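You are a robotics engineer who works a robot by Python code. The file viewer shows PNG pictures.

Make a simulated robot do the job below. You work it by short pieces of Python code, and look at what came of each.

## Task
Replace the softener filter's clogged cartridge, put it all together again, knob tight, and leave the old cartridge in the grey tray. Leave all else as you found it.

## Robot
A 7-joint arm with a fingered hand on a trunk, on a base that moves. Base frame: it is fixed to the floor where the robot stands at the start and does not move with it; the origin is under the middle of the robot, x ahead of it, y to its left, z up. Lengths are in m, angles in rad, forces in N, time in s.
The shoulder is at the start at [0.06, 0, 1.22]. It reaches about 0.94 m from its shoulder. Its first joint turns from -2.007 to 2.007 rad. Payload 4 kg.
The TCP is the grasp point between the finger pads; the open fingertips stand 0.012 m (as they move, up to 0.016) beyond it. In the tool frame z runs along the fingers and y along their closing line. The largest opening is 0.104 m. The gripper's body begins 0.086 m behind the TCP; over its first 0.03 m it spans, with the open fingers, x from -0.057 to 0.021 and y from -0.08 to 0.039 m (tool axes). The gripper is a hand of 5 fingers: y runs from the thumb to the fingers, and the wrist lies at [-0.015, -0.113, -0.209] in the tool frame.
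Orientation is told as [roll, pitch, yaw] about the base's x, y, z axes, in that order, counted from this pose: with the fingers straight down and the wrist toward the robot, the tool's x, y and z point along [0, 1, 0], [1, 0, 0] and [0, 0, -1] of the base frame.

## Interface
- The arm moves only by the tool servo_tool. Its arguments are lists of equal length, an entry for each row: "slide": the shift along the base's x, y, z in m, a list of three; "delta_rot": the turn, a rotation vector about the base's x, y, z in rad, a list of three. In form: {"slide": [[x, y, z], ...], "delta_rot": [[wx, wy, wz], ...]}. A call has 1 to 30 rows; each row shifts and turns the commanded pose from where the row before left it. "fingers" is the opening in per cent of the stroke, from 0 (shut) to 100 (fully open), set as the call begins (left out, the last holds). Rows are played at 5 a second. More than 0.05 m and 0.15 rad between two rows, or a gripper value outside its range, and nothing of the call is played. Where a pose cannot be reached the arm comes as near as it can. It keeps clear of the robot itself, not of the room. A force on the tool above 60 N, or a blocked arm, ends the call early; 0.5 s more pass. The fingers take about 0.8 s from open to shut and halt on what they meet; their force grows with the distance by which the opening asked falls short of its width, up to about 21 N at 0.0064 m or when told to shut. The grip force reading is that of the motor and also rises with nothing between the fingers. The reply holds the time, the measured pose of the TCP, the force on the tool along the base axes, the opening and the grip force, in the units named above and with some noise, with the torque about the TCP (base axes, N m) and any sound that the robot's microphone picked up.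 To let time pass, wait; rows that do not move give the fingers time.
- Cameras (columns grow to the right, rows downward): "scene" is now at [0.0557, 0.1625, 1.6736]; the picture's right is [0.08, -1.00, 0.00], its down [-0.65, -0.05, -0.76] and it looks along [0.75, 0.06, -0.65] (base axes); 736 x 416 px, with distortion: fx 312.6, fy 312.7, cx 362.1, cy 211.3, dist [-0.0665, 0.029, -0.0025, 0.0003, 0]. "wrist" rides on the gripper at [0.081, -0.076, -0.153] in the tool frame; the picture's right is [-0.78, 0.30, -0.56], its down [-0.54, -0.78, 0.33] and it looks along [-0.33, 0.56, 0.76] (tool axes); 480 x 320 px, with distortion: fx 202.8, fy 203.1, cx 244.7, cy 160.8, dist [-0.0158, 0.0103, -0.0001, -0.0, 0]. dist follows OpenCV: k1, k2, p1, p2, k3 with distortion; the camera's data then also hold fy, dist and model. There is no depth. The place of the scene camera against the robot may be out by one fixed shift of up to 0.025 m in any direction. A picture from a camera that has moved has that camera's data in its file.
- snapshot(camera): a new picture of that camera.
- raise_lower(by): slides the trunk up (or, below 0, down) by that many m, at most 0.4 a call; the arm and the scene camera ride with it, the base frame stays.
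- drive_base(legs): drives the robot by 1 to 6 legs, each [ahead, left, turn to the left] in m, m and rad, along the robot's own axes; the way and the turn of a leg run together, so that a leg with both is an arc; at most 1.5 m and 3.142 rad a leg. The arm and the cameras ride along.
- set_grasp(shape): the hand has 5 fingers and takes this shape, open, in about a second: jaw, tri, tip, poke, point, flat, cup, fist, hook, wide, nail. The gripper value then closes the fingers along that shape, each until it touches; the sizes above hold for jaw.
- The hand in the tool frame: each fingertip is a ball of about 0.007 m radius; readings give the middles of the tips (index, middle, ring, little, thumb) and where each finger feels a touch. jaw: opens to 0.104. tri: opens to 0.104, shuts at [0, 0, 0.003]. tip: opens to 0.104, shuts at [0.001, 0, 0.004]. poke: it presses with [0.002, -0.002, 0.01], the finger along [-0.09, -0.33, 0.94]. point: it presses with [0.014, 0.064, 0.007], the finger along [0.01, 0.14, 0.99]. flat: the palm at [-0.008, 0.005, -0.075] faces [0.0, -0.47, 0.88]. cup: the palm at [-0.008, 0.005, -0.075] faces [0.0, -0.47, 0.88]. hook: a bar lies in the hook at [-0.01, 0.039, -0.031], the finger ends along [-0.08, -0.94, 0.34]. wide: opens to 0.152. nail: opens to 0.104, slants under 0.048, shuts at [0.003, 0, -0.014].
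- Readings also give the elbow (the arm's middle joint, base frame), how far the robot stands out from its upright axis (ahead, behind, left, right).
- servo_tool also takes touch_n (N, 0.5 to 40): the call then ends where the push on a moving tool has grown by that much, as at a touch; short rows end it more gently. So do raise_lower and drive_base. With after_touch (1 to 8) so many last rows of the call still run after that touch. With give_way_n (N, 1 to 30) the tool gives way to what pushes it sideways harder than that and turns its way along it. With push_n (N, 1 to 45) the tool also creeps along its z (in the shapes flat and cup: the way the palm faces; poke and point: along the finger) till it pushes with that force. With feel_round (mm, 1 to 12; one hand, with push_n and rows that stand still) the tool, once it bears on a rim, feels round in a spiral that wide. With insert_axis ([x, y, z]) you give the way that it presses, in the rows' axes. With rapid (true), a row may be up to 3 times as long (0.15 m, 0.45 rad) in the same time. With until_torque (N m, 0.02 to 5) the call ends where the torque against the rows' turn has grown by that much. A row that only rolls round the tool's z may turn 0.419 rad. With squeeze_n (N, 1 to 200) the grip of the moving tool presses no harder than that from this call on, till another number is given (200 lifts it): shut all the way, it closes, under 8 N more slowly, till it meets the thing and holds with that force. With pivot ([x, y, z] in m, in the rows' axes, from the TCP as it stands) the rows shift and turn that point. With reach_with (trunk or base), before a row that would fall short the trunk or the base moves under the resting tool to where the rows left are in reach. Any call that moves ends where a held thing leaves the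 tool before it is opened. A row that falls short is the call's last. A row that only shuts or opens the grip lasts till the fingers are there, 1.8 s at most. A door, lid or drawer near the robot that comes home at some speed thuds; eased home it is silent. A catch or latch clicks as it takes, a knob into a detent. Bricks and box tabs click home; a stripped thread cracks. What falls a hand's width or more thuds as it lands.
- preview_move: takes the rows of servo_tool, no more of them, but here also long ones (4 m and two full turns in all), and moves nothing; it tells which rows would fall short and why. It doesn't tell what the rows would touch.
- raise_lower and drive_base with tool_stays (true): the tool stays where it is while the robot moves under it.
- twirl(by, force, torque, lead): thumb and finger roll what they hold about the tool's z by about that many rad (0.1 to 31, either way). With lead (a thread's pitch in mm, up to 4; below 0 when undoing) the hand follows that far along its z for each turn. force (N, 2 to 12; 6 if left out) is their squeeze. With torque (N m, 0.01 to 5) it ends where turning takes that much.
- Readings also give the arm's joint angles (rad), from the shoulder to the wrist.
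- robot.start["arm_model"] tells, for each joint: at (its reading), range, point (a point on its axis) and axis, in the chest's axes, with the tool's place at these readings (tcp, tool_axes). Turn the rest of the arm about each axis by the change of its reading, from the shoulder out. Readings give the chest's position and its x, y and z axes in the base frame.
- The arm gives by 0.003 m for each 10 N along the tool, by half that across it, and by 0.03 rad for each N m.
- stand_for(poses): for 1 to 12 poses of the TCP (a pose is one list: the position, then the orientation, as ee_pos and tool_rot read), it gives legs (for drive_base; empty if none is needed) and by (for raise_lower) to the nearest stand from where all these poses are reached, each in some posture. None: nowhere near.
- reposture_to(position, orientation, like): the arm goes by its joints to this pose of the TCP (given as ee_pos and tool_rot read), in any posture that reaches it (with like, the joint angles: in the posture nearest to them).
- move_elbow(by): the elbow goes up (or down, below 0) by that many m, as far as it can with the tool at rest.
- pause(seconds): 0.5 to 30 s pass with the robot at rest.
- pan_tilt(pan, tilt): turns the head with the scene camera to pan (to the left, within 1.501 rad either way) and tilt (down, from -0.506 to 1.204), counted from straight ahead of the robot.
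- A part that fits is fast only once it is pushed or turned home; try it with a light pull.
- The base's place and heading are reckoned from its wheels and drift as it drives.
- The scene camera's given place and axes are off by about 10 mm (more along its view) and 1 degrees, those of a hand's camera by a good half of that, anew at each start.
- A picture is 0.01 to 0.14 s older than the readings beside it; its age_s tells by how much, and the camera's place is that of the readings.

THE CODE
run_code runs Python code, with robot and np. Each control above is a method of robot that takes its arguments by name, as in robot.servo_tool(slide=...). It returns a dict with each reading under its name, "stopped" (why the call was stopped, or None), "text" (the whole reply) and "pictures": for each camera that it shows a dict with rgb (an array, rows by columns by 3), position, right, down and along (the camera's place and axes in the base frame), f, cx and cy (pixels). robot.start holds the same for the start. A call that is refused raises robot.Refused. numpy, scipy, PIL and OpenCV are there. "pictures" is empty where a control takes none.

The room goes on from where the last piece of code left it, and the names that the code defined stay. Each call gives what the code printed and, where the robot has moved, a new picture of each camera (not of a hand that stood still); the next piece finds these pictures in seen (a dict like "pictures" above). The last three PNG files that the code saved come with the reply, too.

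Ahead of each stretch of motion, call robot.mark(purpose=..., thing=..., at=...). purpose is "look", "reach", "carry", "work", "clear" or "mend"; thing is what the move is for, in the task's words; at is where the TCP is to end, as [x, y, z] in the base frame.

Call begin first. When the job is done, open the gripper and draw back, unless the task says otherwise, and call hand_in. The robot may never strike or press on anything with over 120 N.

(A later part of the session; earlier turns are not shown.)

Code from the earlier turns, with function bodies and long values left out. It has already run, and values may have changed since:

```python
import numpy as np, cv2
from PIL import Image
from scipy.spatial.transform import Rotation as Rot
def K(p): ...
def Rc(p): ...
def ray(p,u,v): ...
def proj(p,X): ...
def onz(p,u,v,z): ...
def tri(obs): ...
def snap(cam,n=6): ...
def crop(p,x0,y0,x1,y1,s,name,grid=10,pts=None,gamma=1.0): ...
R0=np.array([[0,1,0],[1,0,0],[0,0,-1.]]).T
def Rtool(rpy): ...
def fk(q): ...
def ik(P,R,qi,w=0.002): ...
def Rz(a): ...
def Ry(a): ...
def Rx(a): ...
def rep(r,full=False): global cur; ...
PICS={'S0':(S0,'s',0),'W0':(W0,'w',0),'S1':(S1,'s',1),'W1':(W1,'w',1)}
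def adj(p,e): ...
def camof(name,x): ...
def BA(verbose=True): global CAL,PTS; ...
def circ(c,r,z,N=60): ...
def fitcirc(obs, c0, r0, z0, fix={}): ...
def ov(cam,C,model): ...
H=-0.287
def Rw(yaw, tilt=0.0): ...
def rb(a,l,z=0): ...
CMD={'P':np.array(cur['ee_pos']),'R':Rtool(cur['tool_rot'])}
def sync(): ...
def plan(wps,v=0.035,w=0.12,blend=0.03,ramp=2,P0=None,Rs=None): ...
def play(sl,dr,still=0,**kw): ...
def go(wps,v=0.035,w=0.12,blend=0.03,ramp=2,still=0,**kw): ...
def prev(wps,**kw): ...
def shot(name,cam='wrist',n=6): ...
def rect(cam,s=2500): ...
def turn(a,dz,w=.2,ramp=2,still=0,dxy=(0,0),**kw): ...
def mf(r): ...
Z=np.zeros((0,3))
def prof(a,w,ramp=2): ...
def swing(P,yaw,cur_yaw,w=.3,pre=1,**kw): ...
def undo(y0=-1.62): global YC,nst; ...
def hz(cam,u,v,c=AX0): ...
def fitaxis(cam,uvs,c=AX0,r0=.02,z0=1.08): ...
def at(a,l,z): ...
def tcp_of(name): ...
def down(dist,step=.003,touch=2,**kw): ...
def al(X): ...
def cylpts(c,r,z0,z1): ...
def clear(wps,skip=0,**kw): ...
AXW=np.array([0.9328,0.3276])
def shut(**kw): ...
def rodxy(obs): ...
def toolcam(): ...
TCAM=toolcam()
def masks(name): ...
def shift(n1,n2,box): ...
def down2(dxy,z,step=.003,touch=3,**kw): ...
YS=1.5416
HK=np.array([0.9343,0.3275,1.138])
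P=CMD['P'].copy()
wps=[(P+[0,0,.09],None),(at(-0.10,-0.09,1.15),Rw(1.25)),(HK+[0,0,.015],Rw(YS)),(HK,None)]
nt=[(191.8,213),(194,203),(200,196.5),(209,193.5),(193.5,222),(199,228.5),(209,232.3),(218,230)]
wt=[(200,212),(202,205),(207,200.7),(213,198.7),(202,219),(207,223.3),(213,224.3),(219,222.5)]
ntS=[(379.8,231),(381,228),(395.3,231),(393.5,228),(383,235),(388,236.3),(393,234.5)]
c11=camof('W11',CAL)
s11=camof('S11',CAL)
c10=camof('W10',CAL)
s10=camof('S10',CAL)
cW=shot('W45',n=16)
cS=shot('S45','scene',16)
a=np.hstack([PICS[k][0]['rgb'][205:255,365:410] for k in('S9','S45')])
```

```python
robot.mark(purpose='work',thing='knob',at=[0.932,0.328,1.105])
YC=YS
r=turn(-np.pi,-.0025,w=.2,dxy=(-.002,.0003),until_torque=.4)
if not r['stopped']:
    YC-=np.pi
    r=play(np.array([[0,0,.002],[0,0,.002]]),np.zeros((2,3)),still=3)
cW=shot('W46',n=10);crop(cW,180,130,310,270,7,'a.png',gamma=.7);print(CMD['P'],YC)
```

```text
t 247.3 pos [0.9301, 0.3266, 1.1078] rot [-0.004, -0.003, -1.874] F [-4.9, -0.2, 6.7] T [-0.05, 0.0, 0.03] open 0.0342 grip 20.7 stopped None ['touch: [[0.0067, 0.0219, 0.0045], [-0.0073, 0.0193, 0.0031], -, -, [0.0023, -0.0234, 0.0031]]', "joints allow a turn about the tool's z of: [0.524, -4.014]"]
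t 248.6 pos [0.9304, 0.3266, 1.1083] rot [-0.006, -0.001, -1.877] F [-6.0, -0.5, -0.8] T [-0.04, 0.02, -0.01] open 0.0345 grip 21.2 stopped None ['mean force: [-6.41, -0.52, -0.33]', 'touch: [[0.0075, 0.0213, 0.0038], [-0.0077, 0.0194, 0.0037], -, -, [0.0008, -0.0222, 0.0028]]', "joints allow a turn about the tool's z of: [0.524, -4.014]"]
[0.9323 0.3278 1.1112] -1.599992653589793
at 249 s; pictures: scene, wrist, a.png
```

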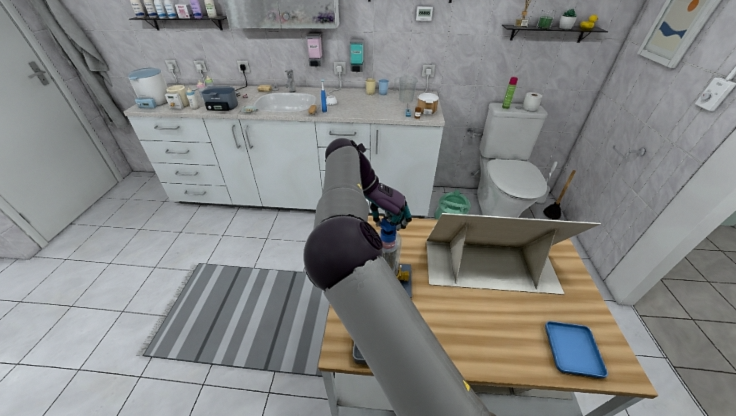

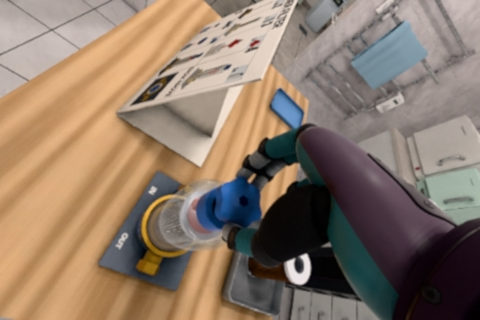

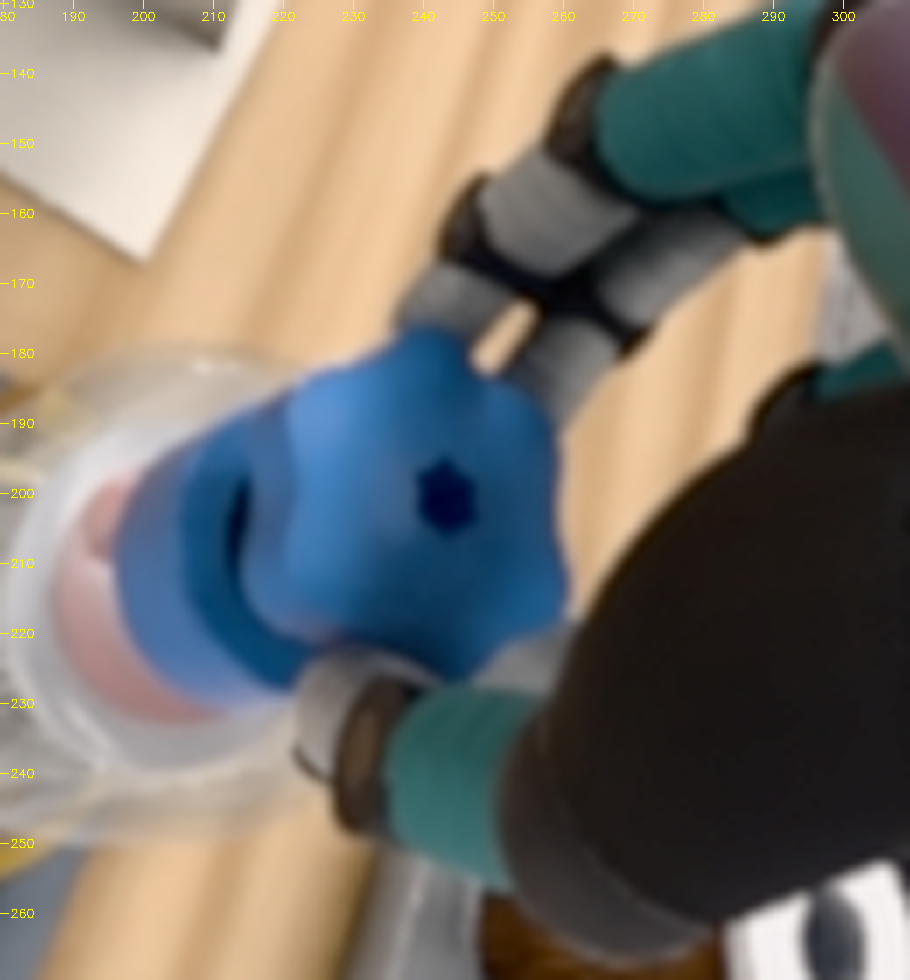

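```python
nt_=1
def doup(tq=.25,a=np.pi+.01,dz=-.0018,w=.25):
    global nt_,YC
    swing(np.array([0.9330,0.3279,1.1100-.00063*nt_]),YS,YC,fingers=58);YC=YS
    r=shut()
    R_=CMD['R'].copy();P_=CMD['P'].copy()
    r=turn(-a,dz,w=w,dxy=(-.0012,0),until_torque=tq);nt_+=1
    if r['stopped']: YC=r['tool_rot'][2]-H
    else: YC=YS-a
    return r
r=doup()
if not r['stopped']: r=play(np.array([[0,0,.002],[0,0,.002],[0,0,.001]]),np.zeros((3,3)),still=3)
cW=shot('W47',n=10);crop(cW,180,130,310,270,7,'a.png',gamma=.7);print(CMD['P'],YC)
```

```text
t 253.7 pos [0.9331, 0.3272, 1.1076] rot [-0.003, 0.002, 1.269] F [-0.3, 0.0, 0.8] T [0.0, 0.01, -0.02] open 0.0611 grip 0.1 stopped None ["joints allow a turn about the tool's z of: [3.665, -0.873]"]
t 255.5 pos [0.9334, 0.3269, 1.1072] rot [-0.003, 0.005, 1.267] F [0.0, -0.8, 0.5] T [0.03, 0.01, 0.02] open 0.0352 grip 20.7 stopped None ['mean force: [0.32, 0.24, 0.08]', 'touch: [[0.0079, 0.0211, 0.0044], [-0.0084, 0.0195, 0.0047], -, -, [0.0011, -0.0233, 0.003]]', "joints allow a turn about the tool's z of: [3.665, -0.873]"]
t 259.0 pos [0.9318, 0.3272, 1.1079] rot [0.003, -0.002, -1.885] F [-3.8, -1.7, 0.5] T [-0.01, -0.01, 0.06] open 0.0345 grip 21.3 stopped None ['touch: [[0.0088, 0.0208, 0.0031], [-0.0064, 0.0197, 0.0045], -, -, [0.0008, -0.023, 0.0029]]', "joints allow a turn about the tool's z of: [0.524, -4.014]"]
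t 260.3 pos [0.9316, 0.3268, 1.1087] rot [-0.004, 0.001, -1.888] F [-5.3, 0.5, -7.3] T [-0.02, 0.01, 0.02] open 0.0343 grip 21.2 stopped None ['mean force: [-5.32, -0.26, -6.98]', 'touch: [[0.0079, 0.0216, 0.0044], [-0.0071, 0.02, 0.004], -, -, [0.0011, -0.0232, 0.003]]', "joints allow a turn about the tool's z of: [0.524, -4.014]"]
[0.9318 0.3279 1.1126] -1.6099926535897928
at 260 s; pictures: scene, wrist, a.png
```

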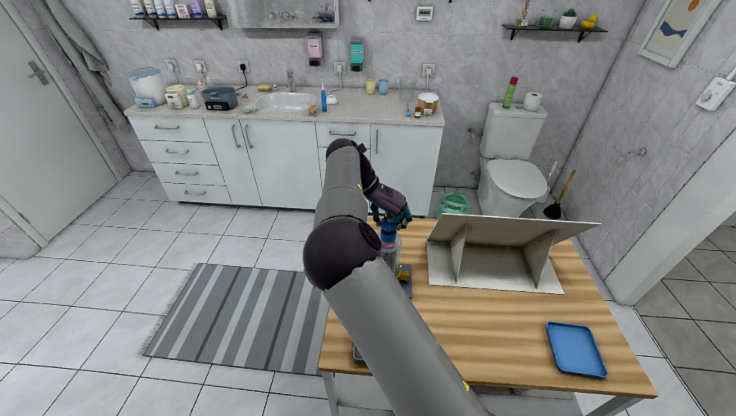

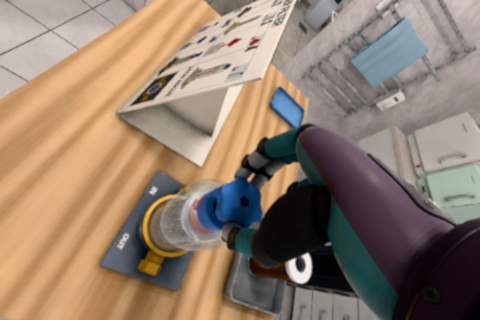

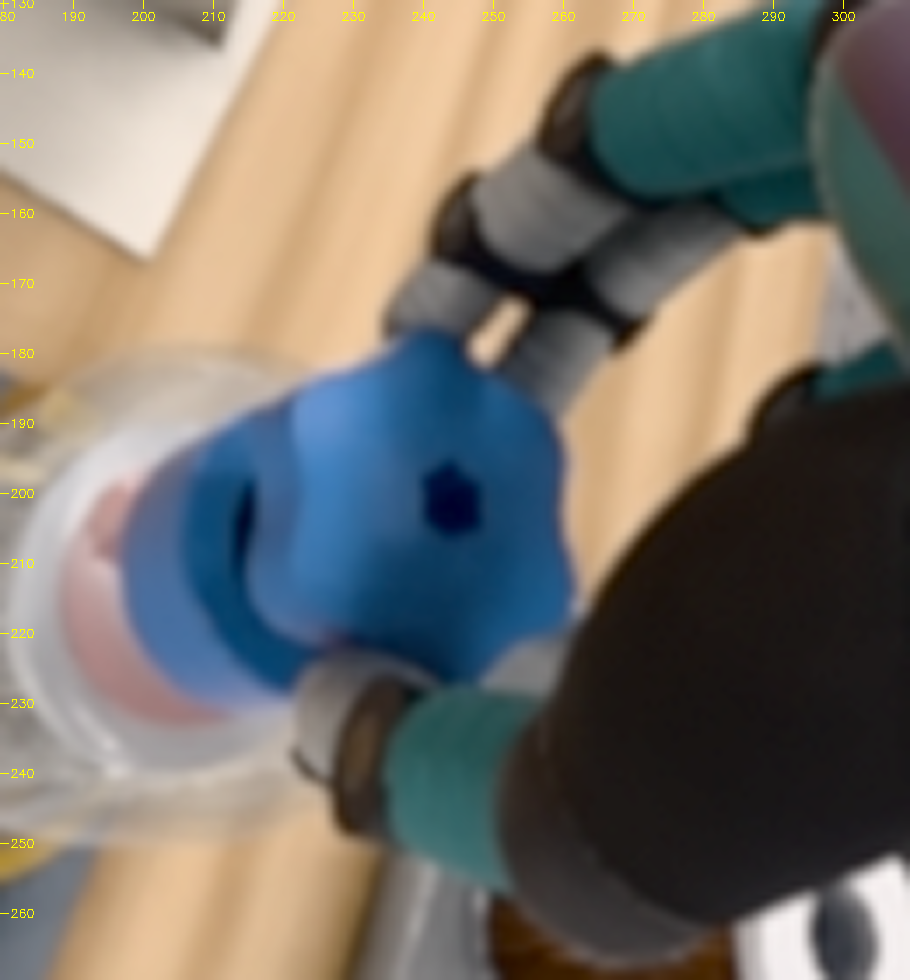

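```python
def doup(tq=.2,a=np.pi+.01,dz=-.0015,w=.25):
    global nt_,YC
    swing(np.array([0.9327,0.3279,1.1105-.00063*nt_]),YS,YC,fingers=58);YC=YS;CMD['R']=Rw(YS) if False else CMD['R']
    r=shut()
    r=turn(-a,dz,w=w,dxy=(-.002,0),until_torque=tq);nt_+=1
    if r['stopped']: YC=r['tool_rot'][2]-H
    else: YC=YS-a
    return r
for i in range(5):
    r=doup()
    if r['stopped']: break
print(nt_,YC)
cW=shot('W48',n=10);crop(cW,180,130,310,270,7,'a.png',gamma=.7)
```

```text
t 265.4 pos [0.9321, 0.3268, 1.109] rot [-0.003, 0.0, 1.268] F [-0.9, 0.6, 0.3] T [0.0, -0.02, -0.02] open 0.061 grip 0.1 stopped None ["joints allow a turn about the tool's z of: [3.665, -0.873]"]
t 267.3 pos [0.9326, 0.3268, 1.1088] rot [0.0, 0.0, 1.267] F [-0.1, -0.7, 0.0] T [0.03, 0.02, 0.02] open 0.0348 grip 21.7 stopped None ['mean force: [0.26, 0.31, 0.11]', 'touch: [[0.0085, 0.021, 0.0041], [-0.007, 0.0209, 0.0045], -, -, [0.0015, -0.0219, 0.0028]]', "joints allow a turn about the tool's z of: [3.665, -0.873]"]
t 270.8 pos [0.9304, 0.3274, 1.1078] rot [0.001, -0.003, -1.885] F [-1.9, -0.6, 3.3] T [0.01, -0.04, 0.02] open 0.0341 grip 21.1 stopped None ['touch: [[0.0084, 0.0212, 0.0044], [-0.0071, 0.0201, 0.0034], -, -, [0.0009, -0.0231, 0.0033]]', "joints allow a turn about the tool's z of: [0.524, -4.014]"]
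t 275.1 pos [0.9334, 0.3262, 1.1072] rot [-0.004, 0.002, 1.269] F [0.9, -0.2, -0.2] T [0.01, 0.0, 0.03] open 0.0616 grip 0.0 stopped None ["joints allow a turn about the tool's z of: [3.665, -0.873]"]
t 277.0 pos [0.9336, 0.3266, 1.1069] rot [-0.002, 0.001, 1.269] F [0.9, 1.9, 0.7] T [0.01, 0.0, 0.01] open 0.0352 grip 20.9 stopped None ['mean force: [0.43, 0.49, -0.04]', 'touch: [[0.0082, 0.0216, 0.0041], [-0.0084, 0.0203, 0.0036], -, -, [0.0003, -0.0232, 0.0025]]', "joints allow a turn about the tool's z of: [3.665, -0.873]"]
t 280.5 pos [0.9299, 0.3274, 1.1068] rot [0.004, -0.005, -1.882] F [2.5, -3.5, 0.4] T [-0.04, -0.04, 0.01] open 0.0332 grip 20.7 stopped None ['touch: [[0.0084, 0.0216, 0.0037], [-0.0078, 0.0202, 0.0035], -, -, [0.0023, -0.0231, 0.0029]]', "joints allow a turn about the tool's z of: [0.524, -4.014]"]
t 285.6 pos [0.9325, 0.3271, 1.1078] rot [-0.001, 0.001, 1.271] F [0.3, 0.6, 1.0] T [-0.02, -0.03, 0.0] open 0.0601 grip 0.0 stopped None ["joints allow a turn about the tool's z of: [3.665, -0.873]"]
t 287.0 pos [0.9328, 0.3271, 1.1074] rot [-0.001, 0.001, 1.271] F [-0.1, 0.1, -0.6] T [0.03, -0.02, -0.03] open 0.0384 grip 20.7 stopped None ['mean force: [0.19, 0.39, 0.08]', 'touch: [[0.0073, 0.0211, 0.0038], [-0.0069, 0.0206, 0.0035], -, -, [-0.0003, -0.022, 0.0033]]', "joints allow a turn about the tool's z of: [3.665, -0.873]"]
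t 290.5 pos [0.931, 0.326, 1.1073] rot [0.005, -0.006, -1.881] F [2.9, -1.4, 1.9] T [-0.03, 0.01, 0.05] open 0.0346 grip 21.0 stopped None ['touch: [[0.008, 0.0221, 0.0042], [-0.0075, 0.0215, 0.0042], -, -, [0.0019, -0.022, 0.0032]]', "joints allow a turn about the tool's z of: [0.524, -4.014]"]
t 295.6 pos [0.9319, 0.3262, 1.1058] rot [-0.002, -0.001, 1.269] F [-0.3, -0.1, -0.1] T [0.0, 0.01, 0.01] open 0.0611 grip 0.0 stopped None ["joints allow a turn about the tool's z of: [3.665, -0.873]"]
t 297.5 pos [0.9314, 0.3276, 1.1082] rot [0.0, -0.001, 1.269] F [0.9, 0.2, -0.7] T [0.0, -0.01, -0.01] open 0.0365 grip 14.3 stopped None ['mean force: [0.27, 0.49, -0.06]', 'touch: [[0.007, 0.0204, 0.0036], [-0.0065, 0.0213, 0.0036], -, -, [0.0018, -0.0231, 0.0034]]', "joints allow a turn about the tool's z of: [3.665, -0.873]"]
t 301.2 pos [0.9311, 0.326, 1.1078] rot [0.005, -0.002, -1.891] F [7.6, -2.5, 3.6] T [-0.03, 0.01, -0.01] open 0.0337 grip 21.1 stopped None ['touch: [[0.0069, 0.0218, 0.0047], [-0.0068, 0.0212, 0.0036], -, -, [0.0039, -0.0219, 0.0032]]', "joints allow a turn about the tool's z of: [0.524, -4.014]"]
t 306.4 pos [0.9307, 0.3259, 1.108] rot [0.001, -0.003, 1.27] F [-0.6, 0.6, -0.1] T [0.02, 0.01, 0.0] open 0.0623 grip 0.1 stopped None ["joints allow a turn about the tool's z of: [3.665, -0.873]"]
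t 308.0 pos [0.9306, 0.3263, 1.1073] rot [0.004, -0.002, 1.267] F [-1.3, 0.4, 0.2] T [0.03, 0.0, 0.04] open 0.0383 grip 21.1 stopped None ['mean force: [0.15, 0.41, 0.09]', 'touch: [[0.0068, 0.0201, 0.0045], [-0.0081, 0.0228, 0.004], -, -, [-0.0003, -0.022, 0.0027]]', "joints allow a turn about the tool's z of: [3.665, -0.873]"]
t 311.7 pos [0.9315, 0.3255, 1.1078] rot [0.014, 0.005, -1.881] F [6.8, -0.3, -0.6] T [0.02, 0.0, 0.01] open 0.035 grip 21.2 stopped None ['touch: [[0.0065, 0.0214, 0.0044], [-0.0066, 0.0207, 0.0038], -, -, [0.0022, -0.0231, 0.0026]]', "joints allow a turn about the tool's z of: [0.524, -4.014]"]
7 -1.6099926535897928
at 312 s; pictures: scene, wrist, a.png
```

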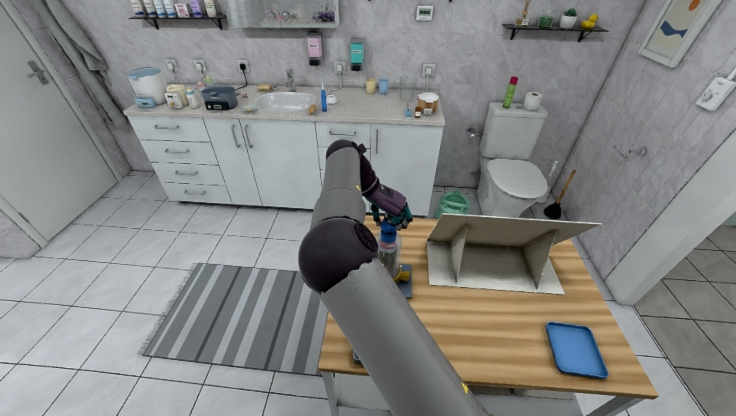

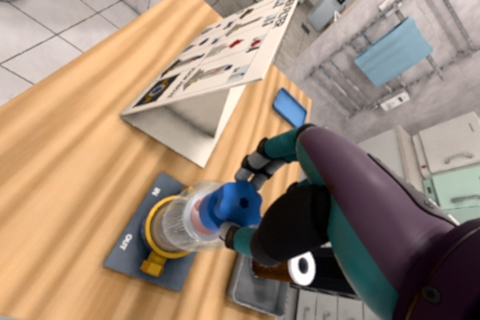

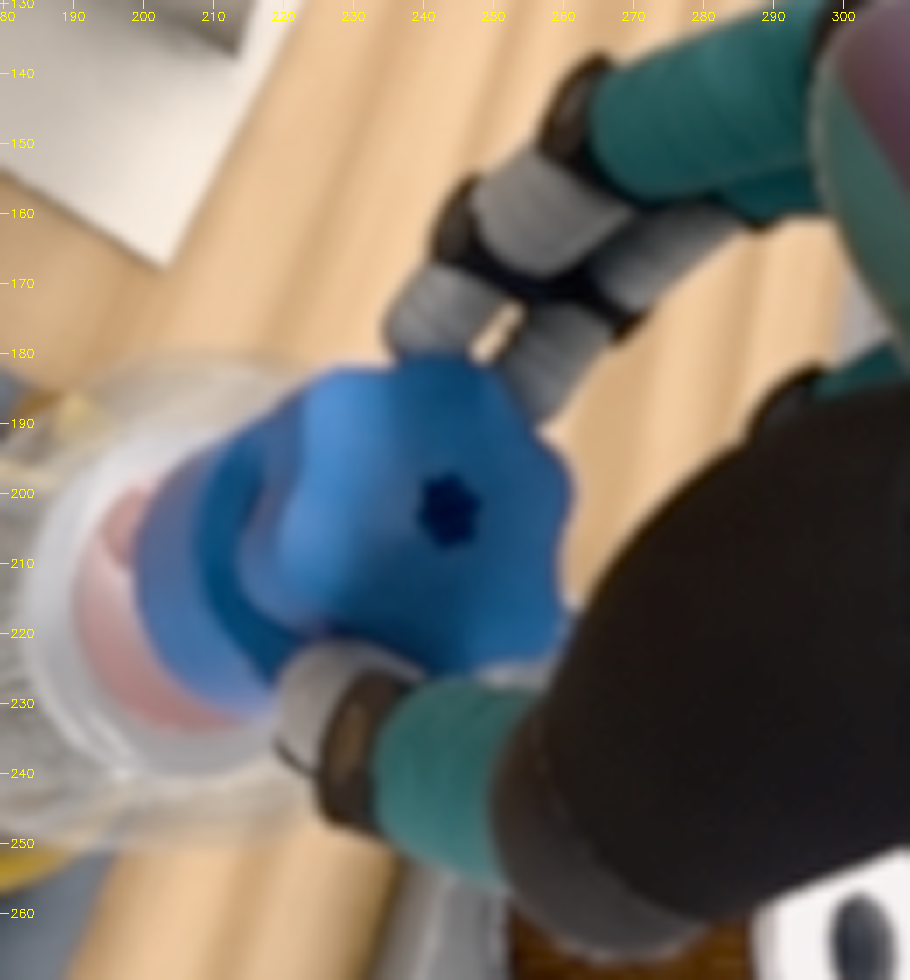

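```python
def lobeang(name,hole,zt=-.003):
    a=PICS[name][0]['rgb'].astype(np.float32);c=onz(TCAM,*hole,zt)
    th=np.radians(np.arange(-170,100,2));rs=np.arange(.012,.028,.0002);R=[]
    for t_ in th:
        P=np.c_[c[0]+rs*np.cos(t_),c[1]+rs*np.sin(t_),np.full(len(rs),zt+.002)];uv=proj(TCAM,P).astype(np.float32)
        px=cv2.remap(a,uv[None,:,0],uv[None,:,1],cv2.INTER_LINEAR)[0];b=(px[:,2]-px[:,0])/(px.sum(1)+30)
        k=np.argmax(b<.1) if (b<.1).any() else len(rs)-1;R.append(rs[k])
    return np.degrees(th),np.array(R)
for nm,hole in(('W4',(243.3,200)),('W48',(243.7,202.3))):
    th,R=lobeang(nm,hole);print(nm,[(int(t_),round(r_*1000,1)) for t_,r_ in zip(th,R) if t_>=40][::2],[(int(t_),round(r_*1000,1)) for t_,r_ in zip(th,R) if t_<=-110][::2])
for nm,hole,L in(('W4',(243.3,200),[(237,176),(256.5,187),(261.5,212)]),('W48',(243.7,202.3),[(245.5,180.5),(261,198),(226,182.5)])):
    c=onz(TCAM,*hole,-.003);print(nm,[round(float(np.degrees(np.arctan2(*(onz(TCAM,*l,-.001)-c)[1::-1]))),1) for l in L])
print(CMD['P'],Rot.from_matrix(CMD['R']@R0.T).as_euler('xyz'),cur['ee_pos'],cur['tool_rot'])
```

```text
W4 [(40, np.float64(20.8)), (44, np.float64(21.2)), (48, np.float64(22.0)), (52, np.float64(23.0)), (56, np.float64(23.6)), (59, np.float64(23.6)), (64, np.float64(23.2)), (68, np.float64(22.6)), (72, np.float64(22.0)), (76, np.float64(21.0)), (80, np.float64(19.2)), (84, np.float64(18.6)), (88, np.float64(18.8)), (92, np.float64(19.4)), (96, np.float64(21.2))] [(-170, np.float64(21.8)), (-166, np.float64(21.2)), (-162, np.float64(20.4)), (-158, np.float64(19.8)), (-154, np.float64(19.4)), (-150, np.float64(19.2)), (-146, np.float64(19.6)), (-142, np.float64(20.4)), (-138, np.float64(21.0)), (-134, np.float64(21.8)), (-130, np.float64(22.8)), (-126, np.float64(27.8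)), (-122, np.float64(27.8)), (-118, np.float64(27.8)), (-114, np.float64(27.8)), (-110, np.float64(27.8))]
W48 [(40, np.float64(19.6)), (44, np.float64(19.4)), (48, np.float64(19.6)), (52, np.float64(20.6)), (56, np.float64(21.2)), (59, np.float64(21.4)), (64, np.float64(21.6)), (68, np.float64(22.0)), (72, np.float64(22.2)), (76, np.float64(22.4)), (80, np.float64(22.0)), (84, np.float64(21.4)), (88, np.float64(21.8)), (92, np.float64(22.8)), (96, np.float64(23.6))] [(-170, np.float64(23.6)), (-166, np.float64(24.6)), (-162, np.float64(24.8)), (-158, np.float64(24.2)), (-154, np.float64(23.6)), (-150, np.float64(23.0)), (-146, np.float64(22.2)), (-142, np.float64(21.4)), (-138, np.float64(20.8)), (-134, np.float64(20.4)), (-130, np.float64(20.4)), (-126, np.float64(27.8)), (-122, np.float64(27.8)), (-118, np.float64(27.8)), (-114, np.float64(27.8)), (-110, np.float64(27.8))]
W4 [55.1, 117.1, 179.9]
W48 [78.6, 141.0, 21.7]
[0.9307 0.3279 1.1052] [ 0.     0.    -1.897] [0.9315, 0.3255, 1.1078] [0.014, 0.005, -1.881]
at 312 s; pictures: none, as the robot has not moved
```

```python
def regrip(yaw,z):
    global YC
    T=np.array([0.9328,0.3275,z])
    swing(T+BIAS,yaw,YC,fingers=58);YC=yaw
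    return shut()
BIAS=np.array([.0012,.0008,-.001])
YC=Rot.from_matrix(CMD['R']@R0.T).as_euler('xyz')[2]-H
r=regrip(1.21,1.106)
a=2.95
r=turn(-a,-.0012,w=.15,dxy=(-.001,0),until_torque=.2,still=2)
YC=r['tool_rot'][2]-H if r['stopped'] else YC-a
print(YC,CMD['P'])
cW=shot('W49',n=10);crop(cW,180,130,310,270,7,'a.png',gamma=.7)
```

```text
t 316.9 pos [0.9328, 0.3259, 1.1065] rot [0.001, 0.002, 0.937] F [-0.3, -0.2, 0.1] T [0.02, -0.03, 0.01] open 0.0616 grip 0.1 stopped None ["joints allow a turn about the tool's z of: [3.316, -1.222]"]
t 318.8 pos [0.9326, 0.3263, 1.1058] rot [0.006, 0.002, 0.935] F [1.1, 2.7, -0.7] T [-0.04, 0.02, -0.01] open 0.0364 grip 16.5 stopped None ['mean force: [0.39, 0.75, 0.08]', 'touch: [[0.008, 0.0211, 0.0035], [-0.0081, 0.0205, 0.0042], -, -, [-0.0001, -0.0232, 0.0035]]', "joints allow a turn about the tool's z of: [3.316, -1.222]"]
t 324.1 pos [0.9316, 0.3267, 1.1061] rot [0.002, -0.004, -2.012] F [4.6, -1.5, 0.7] T [0.01, -0.01, 0.14] open 0.034 grip 20.8 stopped None ['mean force: [4.05, -1.38, 0.23]', 'touch: [[0.0081, 0.0204, 0.0038], [-0.0077, 0.0201, 0.0041], -, -, [-0.0012, -0.0223, 0.0027]]', "joints allow a turn about the tool's z of: [0.349, -4.189]"]
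-1.7400000000000002 [0.933  0.3283 1.1038]
at 324 s; pictures: scene, wrist, a.png
```

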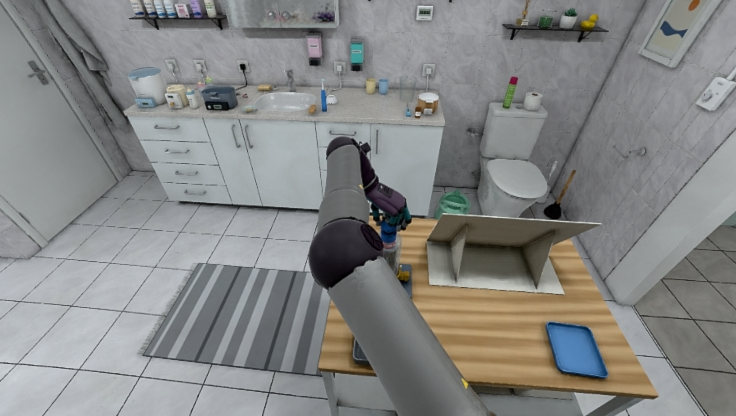

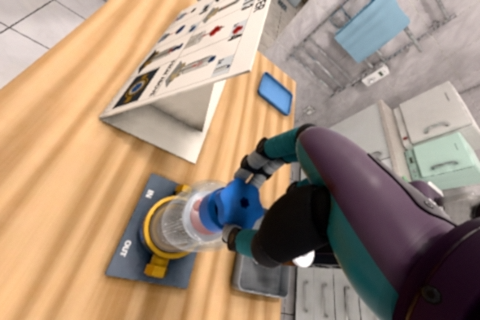

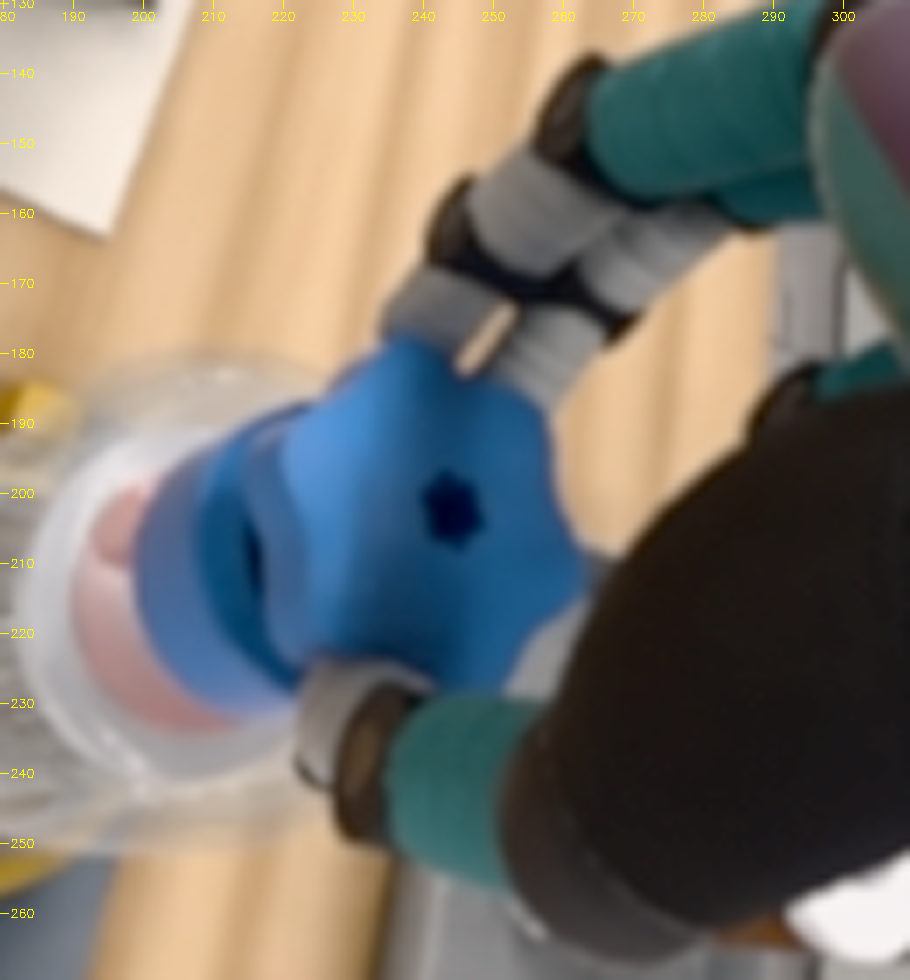

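```python
r=turn(-.25,-.0002,w=.05,ramp=0,dxy=(.0008,0),until_torque=.3,still=3)
YC=r['tool_rot'][2]-H if r['stopped'] else YC-.25
print(r['text'])
cW=shot('W50',n=10);crop(cW,180,130,310,270,7,'a.png',gamma=.7)
```

```text
Traceback (most recent call last):
  File "code78", line 2, in <module>
    r=turn(-.25,-.0002,w=.05,ramp=0,dxy=(.0008,0),until_torque=.3,still=3)
  File "code20", line 4, in turn
    N=int(np.ceil(abs(a)/w+ramp));sp=np.array([min(1,(i+1)/(ramp+1),(N-i)/(ramp+1)) for i in range(N)]);sp/=sp.sum()
                                                                                                        ^^^^^^^^^^^^
numpy._core._exceptions._UFuncOutputCastingError: Cannot cast ufunc 'divide' output from dtype('float64') to dtype('int64') with casting rule 'same_kind'
at 324 s; pictures: none, as the robot has not moved
```

```python
def turn(a,dz,w=.2,ramp=2,still=0,dxy=(0,0),**kw):
    N=int(np.ceil(abs(a)/w+ramp-1e-9));sp=np.array([min(1.,(i+1)/(ramp+1),(N-i)/(ramp+1)) for i in range(N)],float);sp/=sp.sum()
    ax=-CMD['R'][:,2]
    return play(sp[:,None]*np.array([dxy[0],dxy[1],dz]),sp[:,None]*a*ax,still=still,**kw)
r=turn(-.25,-.0002,w=.05,ramp=0,dxy=(.0008,0),until_torque=.3,still=3)
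YC=r['tool_rot'][2]-H if r['stopped'] else YC-.25
print(r['text'])
cW=shot('W50',n=10);crop(cW,180,130,310,270,7,'a.png',gamma=.7)
```

```text
t 325.8 pos [0.9318, 0.3267, 1.1058] rot [0.006, -0.005, -2.252] F [1.4, -2.7, 2.7] T [-0.05, 0.03, 0.17] open 0.034 grip 20.8 stopped None ['mean force: [1.34, -2.43, 2.79]', 'touch: [[0.0077, 0.0191, 0.0036], [-0.0074, 0.0215, 0.0043], -, -, [-0.0006, -0.0229, 0.0027]]', "joints allow a turn about the tool's z of: [0.175, -4.363]"]
clock: 325.8
ee_pos: [0.9318, 0.3267, 1.1058]
tool_rot: [0.006, -0.005, -2.252]
wrist_force: [1.4, -2.7, 2.7]
mean force: [1.34, -2.43, 2.79]
torque: [-0.05, 0.03, 0.17]
opening: 0.034
grip_force: 20.8
shape: tri
fingertips: [[0.0093, 0.024, 0.0042], [-0.0074, 0.0247, 0.0043], [-0.0254, -0.0049, -0.0645], [-0.0367, -0.0057, -0.0692], [0.0, -0.0284, 0.003]]
touch: [[0.0077, 0.0191, 0.0036], [-0.0074, 0.0215, 0.0043], -, -, [-0.0006, -0.0229, 0.0027]]
joint angles: [-0.59, 1.22, -0.81, 0.572, 0.194, 1.85, 2.093]
elbow: [0.6414, 0.4571, 1.3386]
joints allow a turn about the tool's z of: [0.175, -4.363]
trunk travel left (down, up): [-0.798, 0.192]
robot x, y, heading: [0.2744, 0.3796, -0.287]
stands out: [0.732, 0.276, 0.306, 0.276]
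chest position: [0.2729, 0.3773, 1.2177]
chest axes: [[0.9594, -0.2822, -0.0022], [0.2822, 0.9594, -0.0013], [0.0025, 0.0006, 1.0]]
head pan, tilt: [0.082, 0.712]
at 326 s; pictures: scene, wrist, a.png
```

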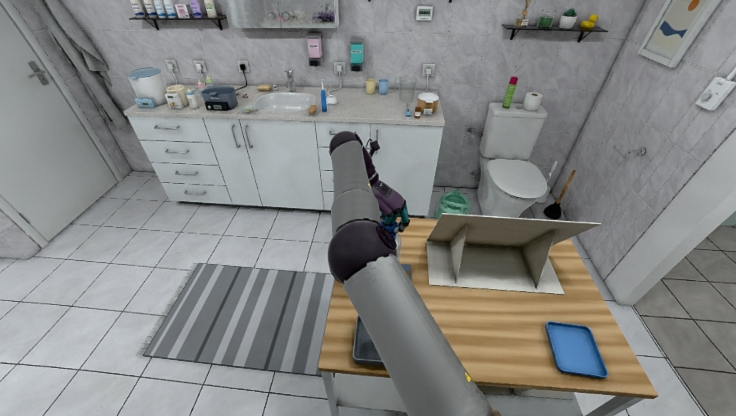

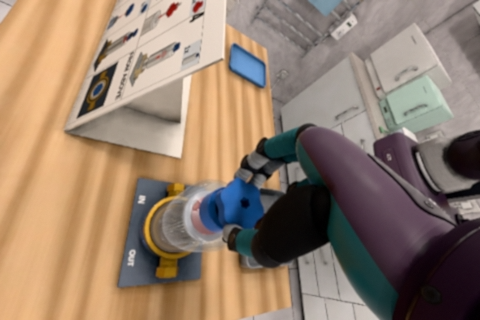

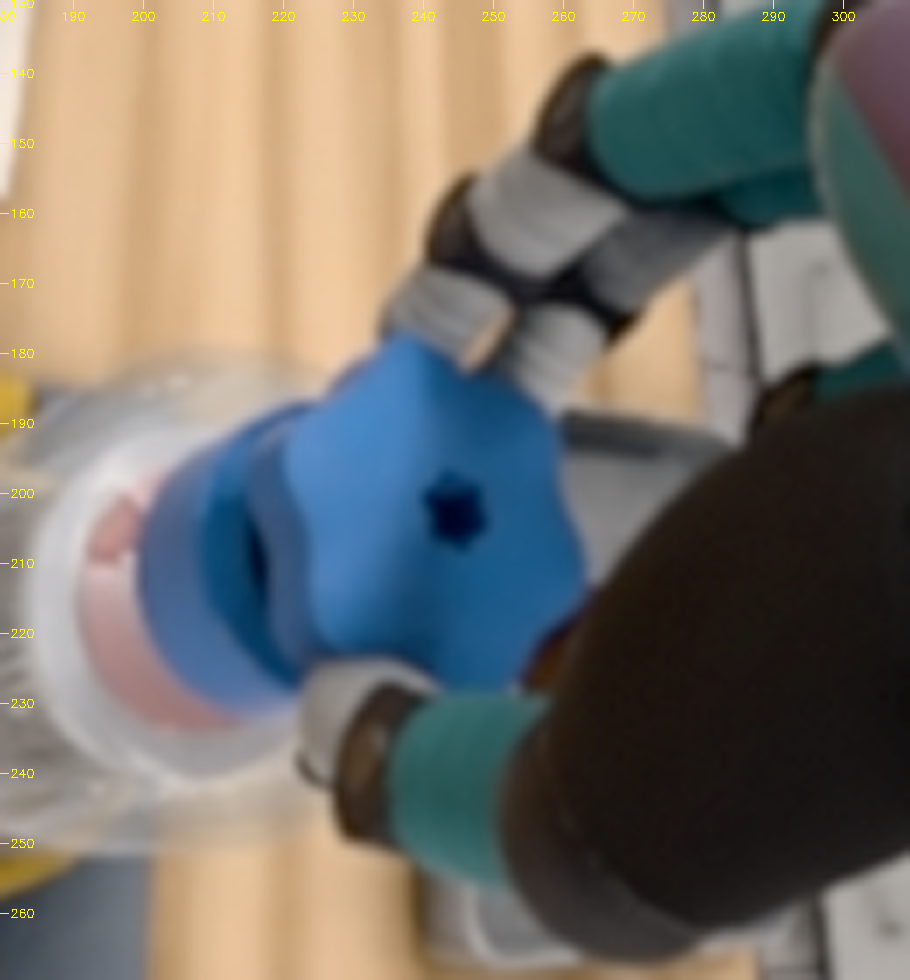

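```python
YC=Rot.from_matrix(CMD['R']@R0.T).as_euler('xyz')[2]-H;print(YC)
r=regrip(0.225,1.1052)
if r['grip_force']<19: r=play(Z,Z,still=2)
a=.7
r=turn(-a,-.0003,w=.07,ramp=1,until_torque=.38,still=3)
YC=r['tool_rot'][2]-H if r['stopped'] else YC-a
print(YC,CMD['P'],r['text'])
cW=shot('W51',n=10);crop(cW,180,130,310,270,7,'a.png',gamma=.7)
```

```text
-1.990000000000002
t 330.3 pos [0.9313, 0.3275, 1.1048] rot [-0.001, 0.002, -0.044] F [-0.5, 0.9, 0.3] T [0.0, 0.0, 0.02] open 0.0598 grip 0.1 stopped None ["joints allow a turn about the tool's z of: [2.269, -2.094]"]
t 332.1 pos [0.9316, 0.3274, 1.1048] rot [0.002, 0.002, -0.047] F [2.1, -0.8, 0.3] T [-0.01, 0.02, -0.06] open 0.0367 grip 20.7 stopped None ['mean force: [0.82, 0.04, 0.21]', 'touch: [[0.0083, 0.0202, 0.0041], [-0.0079, 0.0215, 0.0044], -, -, [-0.0011, -0.0218, 0.0035]]', "joints allow a turn about the tool's z of: [2.269, -2.094]"]
t 337.9 pos [0.9321, 0.3273, 1.1042] rot [0.003, -0.002, -0.732] F [3.0, 1.1, 0.2] T [0.05, 0.02, 0.34] open 0.0346 grip 21.5 stopped None ['mean force: [3.72, 0.96, 0.22]', 'touch: [[0.0085, 0.0206, 0.0041], [-0.0078, 0.0221, 0.0035], -, -, [0.0006, -0.0219, 0.0032]]', "joints allow a turn about the tool's z of: [1.571, -2.793]"]
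-0.475 [0.934  0.3283 1.1039] clock: 337.9
ee_pos: [0.9321, 0.3273, 1.1042]
tool_rot: [0.003, -0.002, -0.732]
wrist_force: [3.0, 1.1, 0.2]
mean force: [3.72, 0.96, 0.22]
torque: [0.05, 0.02, 0.34]
opening: 0.0346
grip_force: 21.5
shape: tri
fingertips: [[0.0089, 0.0254, 0.0039], [-0.0092, 0.0268, 0.0039], [-0.0256, -0.004, -0.0658], [-0.0364, -0.0058, -0.0705], [0.0012, -0.0272, 0.0029]]
touch: [[0.0085, 0.0206, 0.0041], [-0.0078, 0.0221, 0.0035], -, -, [0.0006, -0.0219, 0.0032]]
joint angles: [-0.747, 0.721, -0.604, 1.477, -0.124, 0.565, 0.902]
elbow: [0.5314, 0.4633, 1.4801]
joints allow a turn about the tool's z of: [1.571, -2.793]
trunk travel left (down, up): [-0.797, 0.193]
robot x, y, heading: [0.2744, 0.3796, -0.287]
stands out: [0.706, 0.276, 0.276, 0.276]
chest position: [0.2726, 0.3793, 1.2186]
chest axes: [[0.9594, -0.2821, -0.0022], [0.2821, 0.9594, -0.0018], [0.0026, 0.0011, 1.0]]
head pan, tilt: [0.082, 0.712]
at 338 s; pictures: scene, wrist, a.png
```

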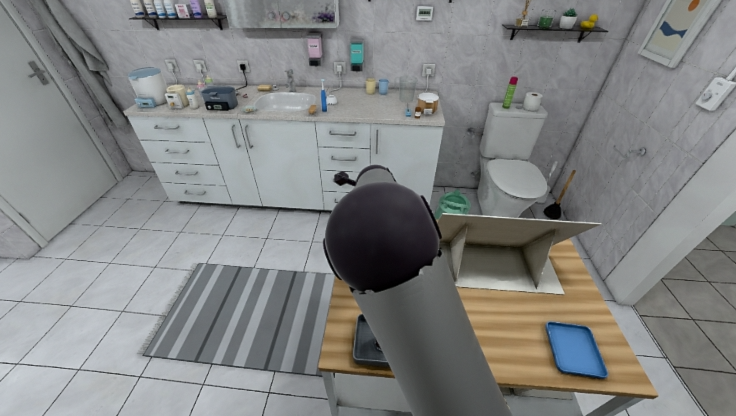

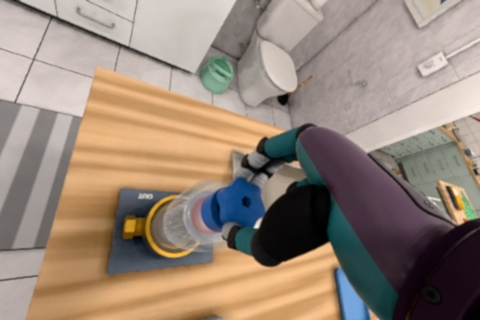

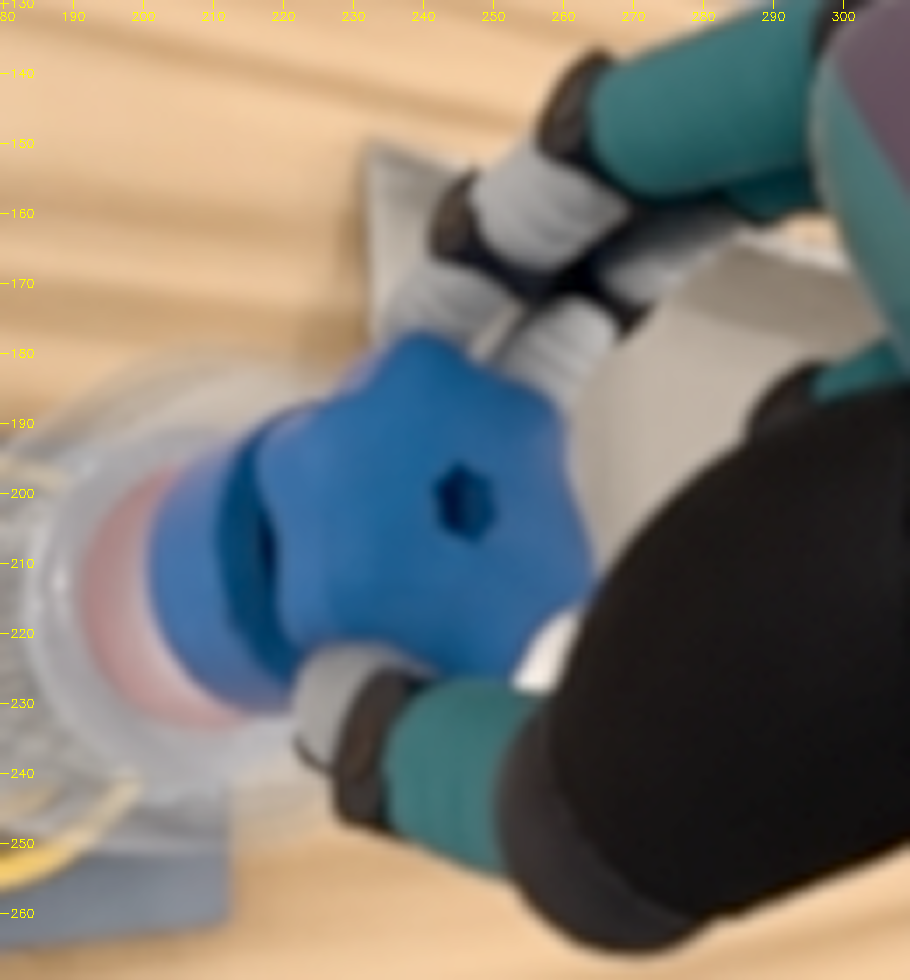

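```python
a=.4
r=turn(-a,-.0001,w=.05,ramp=0,dxy=(.0005,0),until_torque=.16,still=3)
YC=r['tool_rot'][2]-H if r['stopped'] else YC-a
print(YC,r['text'])
cW=shot('W52',n=10);crop(cW,180,130,310,270,7,'a.png',gamma=.7)
```

```text
t 341.1 pos [0.9338, 0.3284, 1.106] rot [0.002, 0.0, -1.127] F [5.0, 0.2, -0.3] T [0.02, -0.03, 0.5] open 0.0344 grip 20.5 stopped None ['mean force: [5.38, 0.69, 0.1]', 'touch: [[0.0082, 0.0209, 0.0045], [-0.0082, 0.0232, 0.0036], -, -, [-0.0006, -0.0214, 0.0024]]', "joints allow a turn about the tool's z of: [1.222, -3.316]"]
-0.875 clock: 341.1
ee_pos: [0.9338, 0.3284, 1.106]
tool_rot: [0.002, 0.0, -1.127]
wrist_force: [5.0, 0.2, -0.3]
mean force: [5.38, 0.69, 0.1]
torque: [0.02, -0.03, 0.5]
opening: 0.0344
grip_force: 20.5
shape: tri
fingertips: [[0.0089, 0.0254, 0.0039], [-0.0082, 0.027, 0.0041], [-0.0256, -0.004, -0.0658], [-0.0364, -0.0058, -0.0705], [-0.0014, -0.026, 0.0033]]
touch: [[0.0082, 0.0209, 0.0045], [-0.0082, 0.0232, 0.0036], -, -, [-0.0006, -0.0214, 0.0024]]
joint angles: [-0.84, 0.855, -0.749, 1.323, -0.075, 0.857, 1.251]
elbow: [0.5517, 0.4996, 1.4465]
joints allow a turn about the tool's z of: [1.222, -3.316]
trunk travel left (down, up): [-0.797, 0.193]
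robot x, y, heading: [0.2745, 0.3796, -0.287]
stands out: [0.699, 0.276, 0.279, 0.276]
chest position: [0.2729, 0.3794, 1.2186]
chest axes: [[0.9594, -0.2821, -0.0024], [0.2821, 0.9594, -0.0019], [0.0028, 0.0012, 1.0]]
head pan, tilt: [0.082, 0.712]
at 341 s; pictures: scene, wrist, a.png
```

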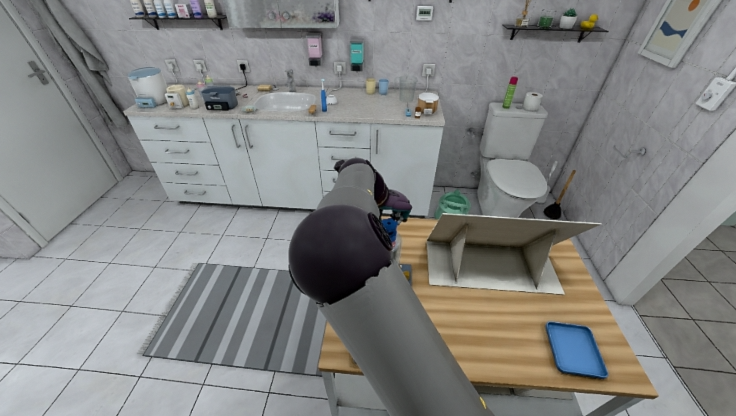

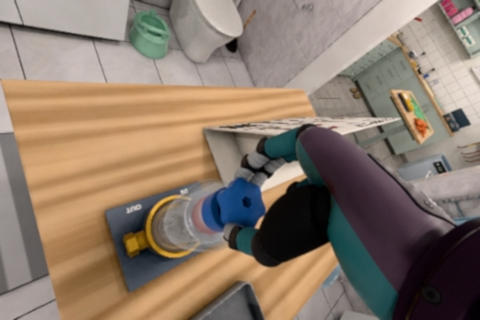

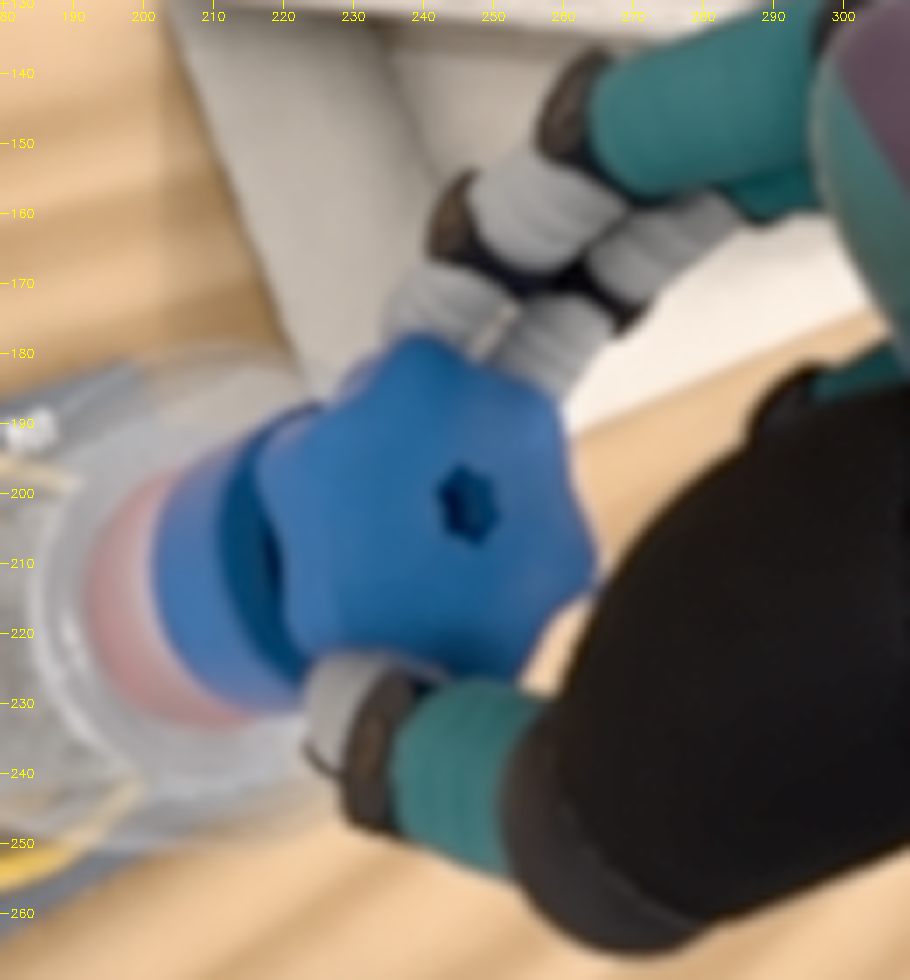

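```python
P=CMD['P'].copy()
END=at(-0.19,-0.24,1.20)
wps=[(P+[0,0,.07],None),(at(-0.09,-0.07,1.20),Rw(-.4)),(END,Rw(0.2))]
clear(wps)
robot.mark(purpose='clear',thing='knob',at=END.round(3).tolist())
r=play(Z,Z,still=1,fingers=75)
r=go(wps,v=.035,fingers=100)
print(r['text'])
cW=shot('W53',n=12);cS=shot('S53','scene',16)
a=np.hstack([PICS[k][0]['rgb'][210:375,340:430] for k in('S1','S53')]);Image.fromarray(cv2.resize(a,None,fx=7,fy=7,interpolation=cv2.INTER_CUBIC)).save('a.png')
a=np.vstack([PICS[k][0]['rgb'][200:400,300:660] for k in('S1','S53')]);Image.fromarray(cv2.resize(a,None,fx=2.8,fy=2.8,interpolation=cv2.INTER_CUBIC)).save('b.png')
u,v=proj(cW,np.r_[AXW,1.0])[0].astype(int);crop(cW,u-70,v-80,u+70,v+70,7,'c.png',gamma=.8)
print('knob top',hz(camof('S1',CAL),387.6,223.4))
```

```text
stand [ 6.2  7.5  8.   7.9  7.7  8.1  8.9  9.5 10.2 11.3 12.8 14.1 15.1 15.6]
bowl [25.6 26.9 28.1 27.8 26.8 26.  25.  23.4 21.4 19.6 18.  16.8 16.2 16. ]
t 343.1 pos [0.934, 0.3284, 1.1061] rot [0.001, -0.002, -1.127] F [-0.6, 0.5, -0.1] T [-0.02, 0.0, 0.02] open 0.0788 grip 0.2 stopped None ['mean force: [0.03, 0.24, -0.27]', "joints allow a turn about the tool's z of: [1.222, -3.142]"]
t 346.5 pos [0.6792, 0.151, 1.2013] rot [0.005, 0.004, -0.072] F [0.7, 0.3, -0.8] T [-0.03, 0.01, 0.0] open 0.0972 grip 0.1 stopped None ["joints allow a turn about the tool's z of: [0.175, -2.967]"]
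clock: 346.5
ee_pos: [0.6792, 0.151, 1.2013]
tool_rot: [0.005, 0.004, -0.072]
wrist_force: [0.7, 0.3, -0.8]
torque: [-0.03, 0.01, 0.0]
opening: 0.0972
grip_force: 0.1
shape: tri
fingertips: [[0.0092, 0.058, 0.0031], [-0.0077, 0.0591, 0.003], [-0.0251, -0.0071, -0.0557], [-0.0364, -0.0084, -0.0613], [0.0005, -0.0592, 0.0023]]
joint angles: [-0.23, 0.033, -0.703, 2.007, 0.674, 0.698, -1.114]
elbow: [0.338, 0.3623, 1.5662]
joints allow a turn about the tool's z of: [0.175, -2.967]
trunk travel left (down, up): [-0.798, 0.192]
robot x, y, heading: [0.2744, 0.3797, -0.287]
stands out: [0.535, 0.276, 0.276, 0.276]
chest position: [0.2706, 0.3773, 1.2173]
chest axes: [[0.9594, -0.2821, -0.0008], [0.2821, 0.9594, -0.0004], [0.0008, 0.0001, 1.0]]
head pan, tilt: [0.082, 0.712]
knob top [0.9324 0.3273 1.1082]
at 348 s; pictures: scene, wrist, a.png, b.png, c.png
```

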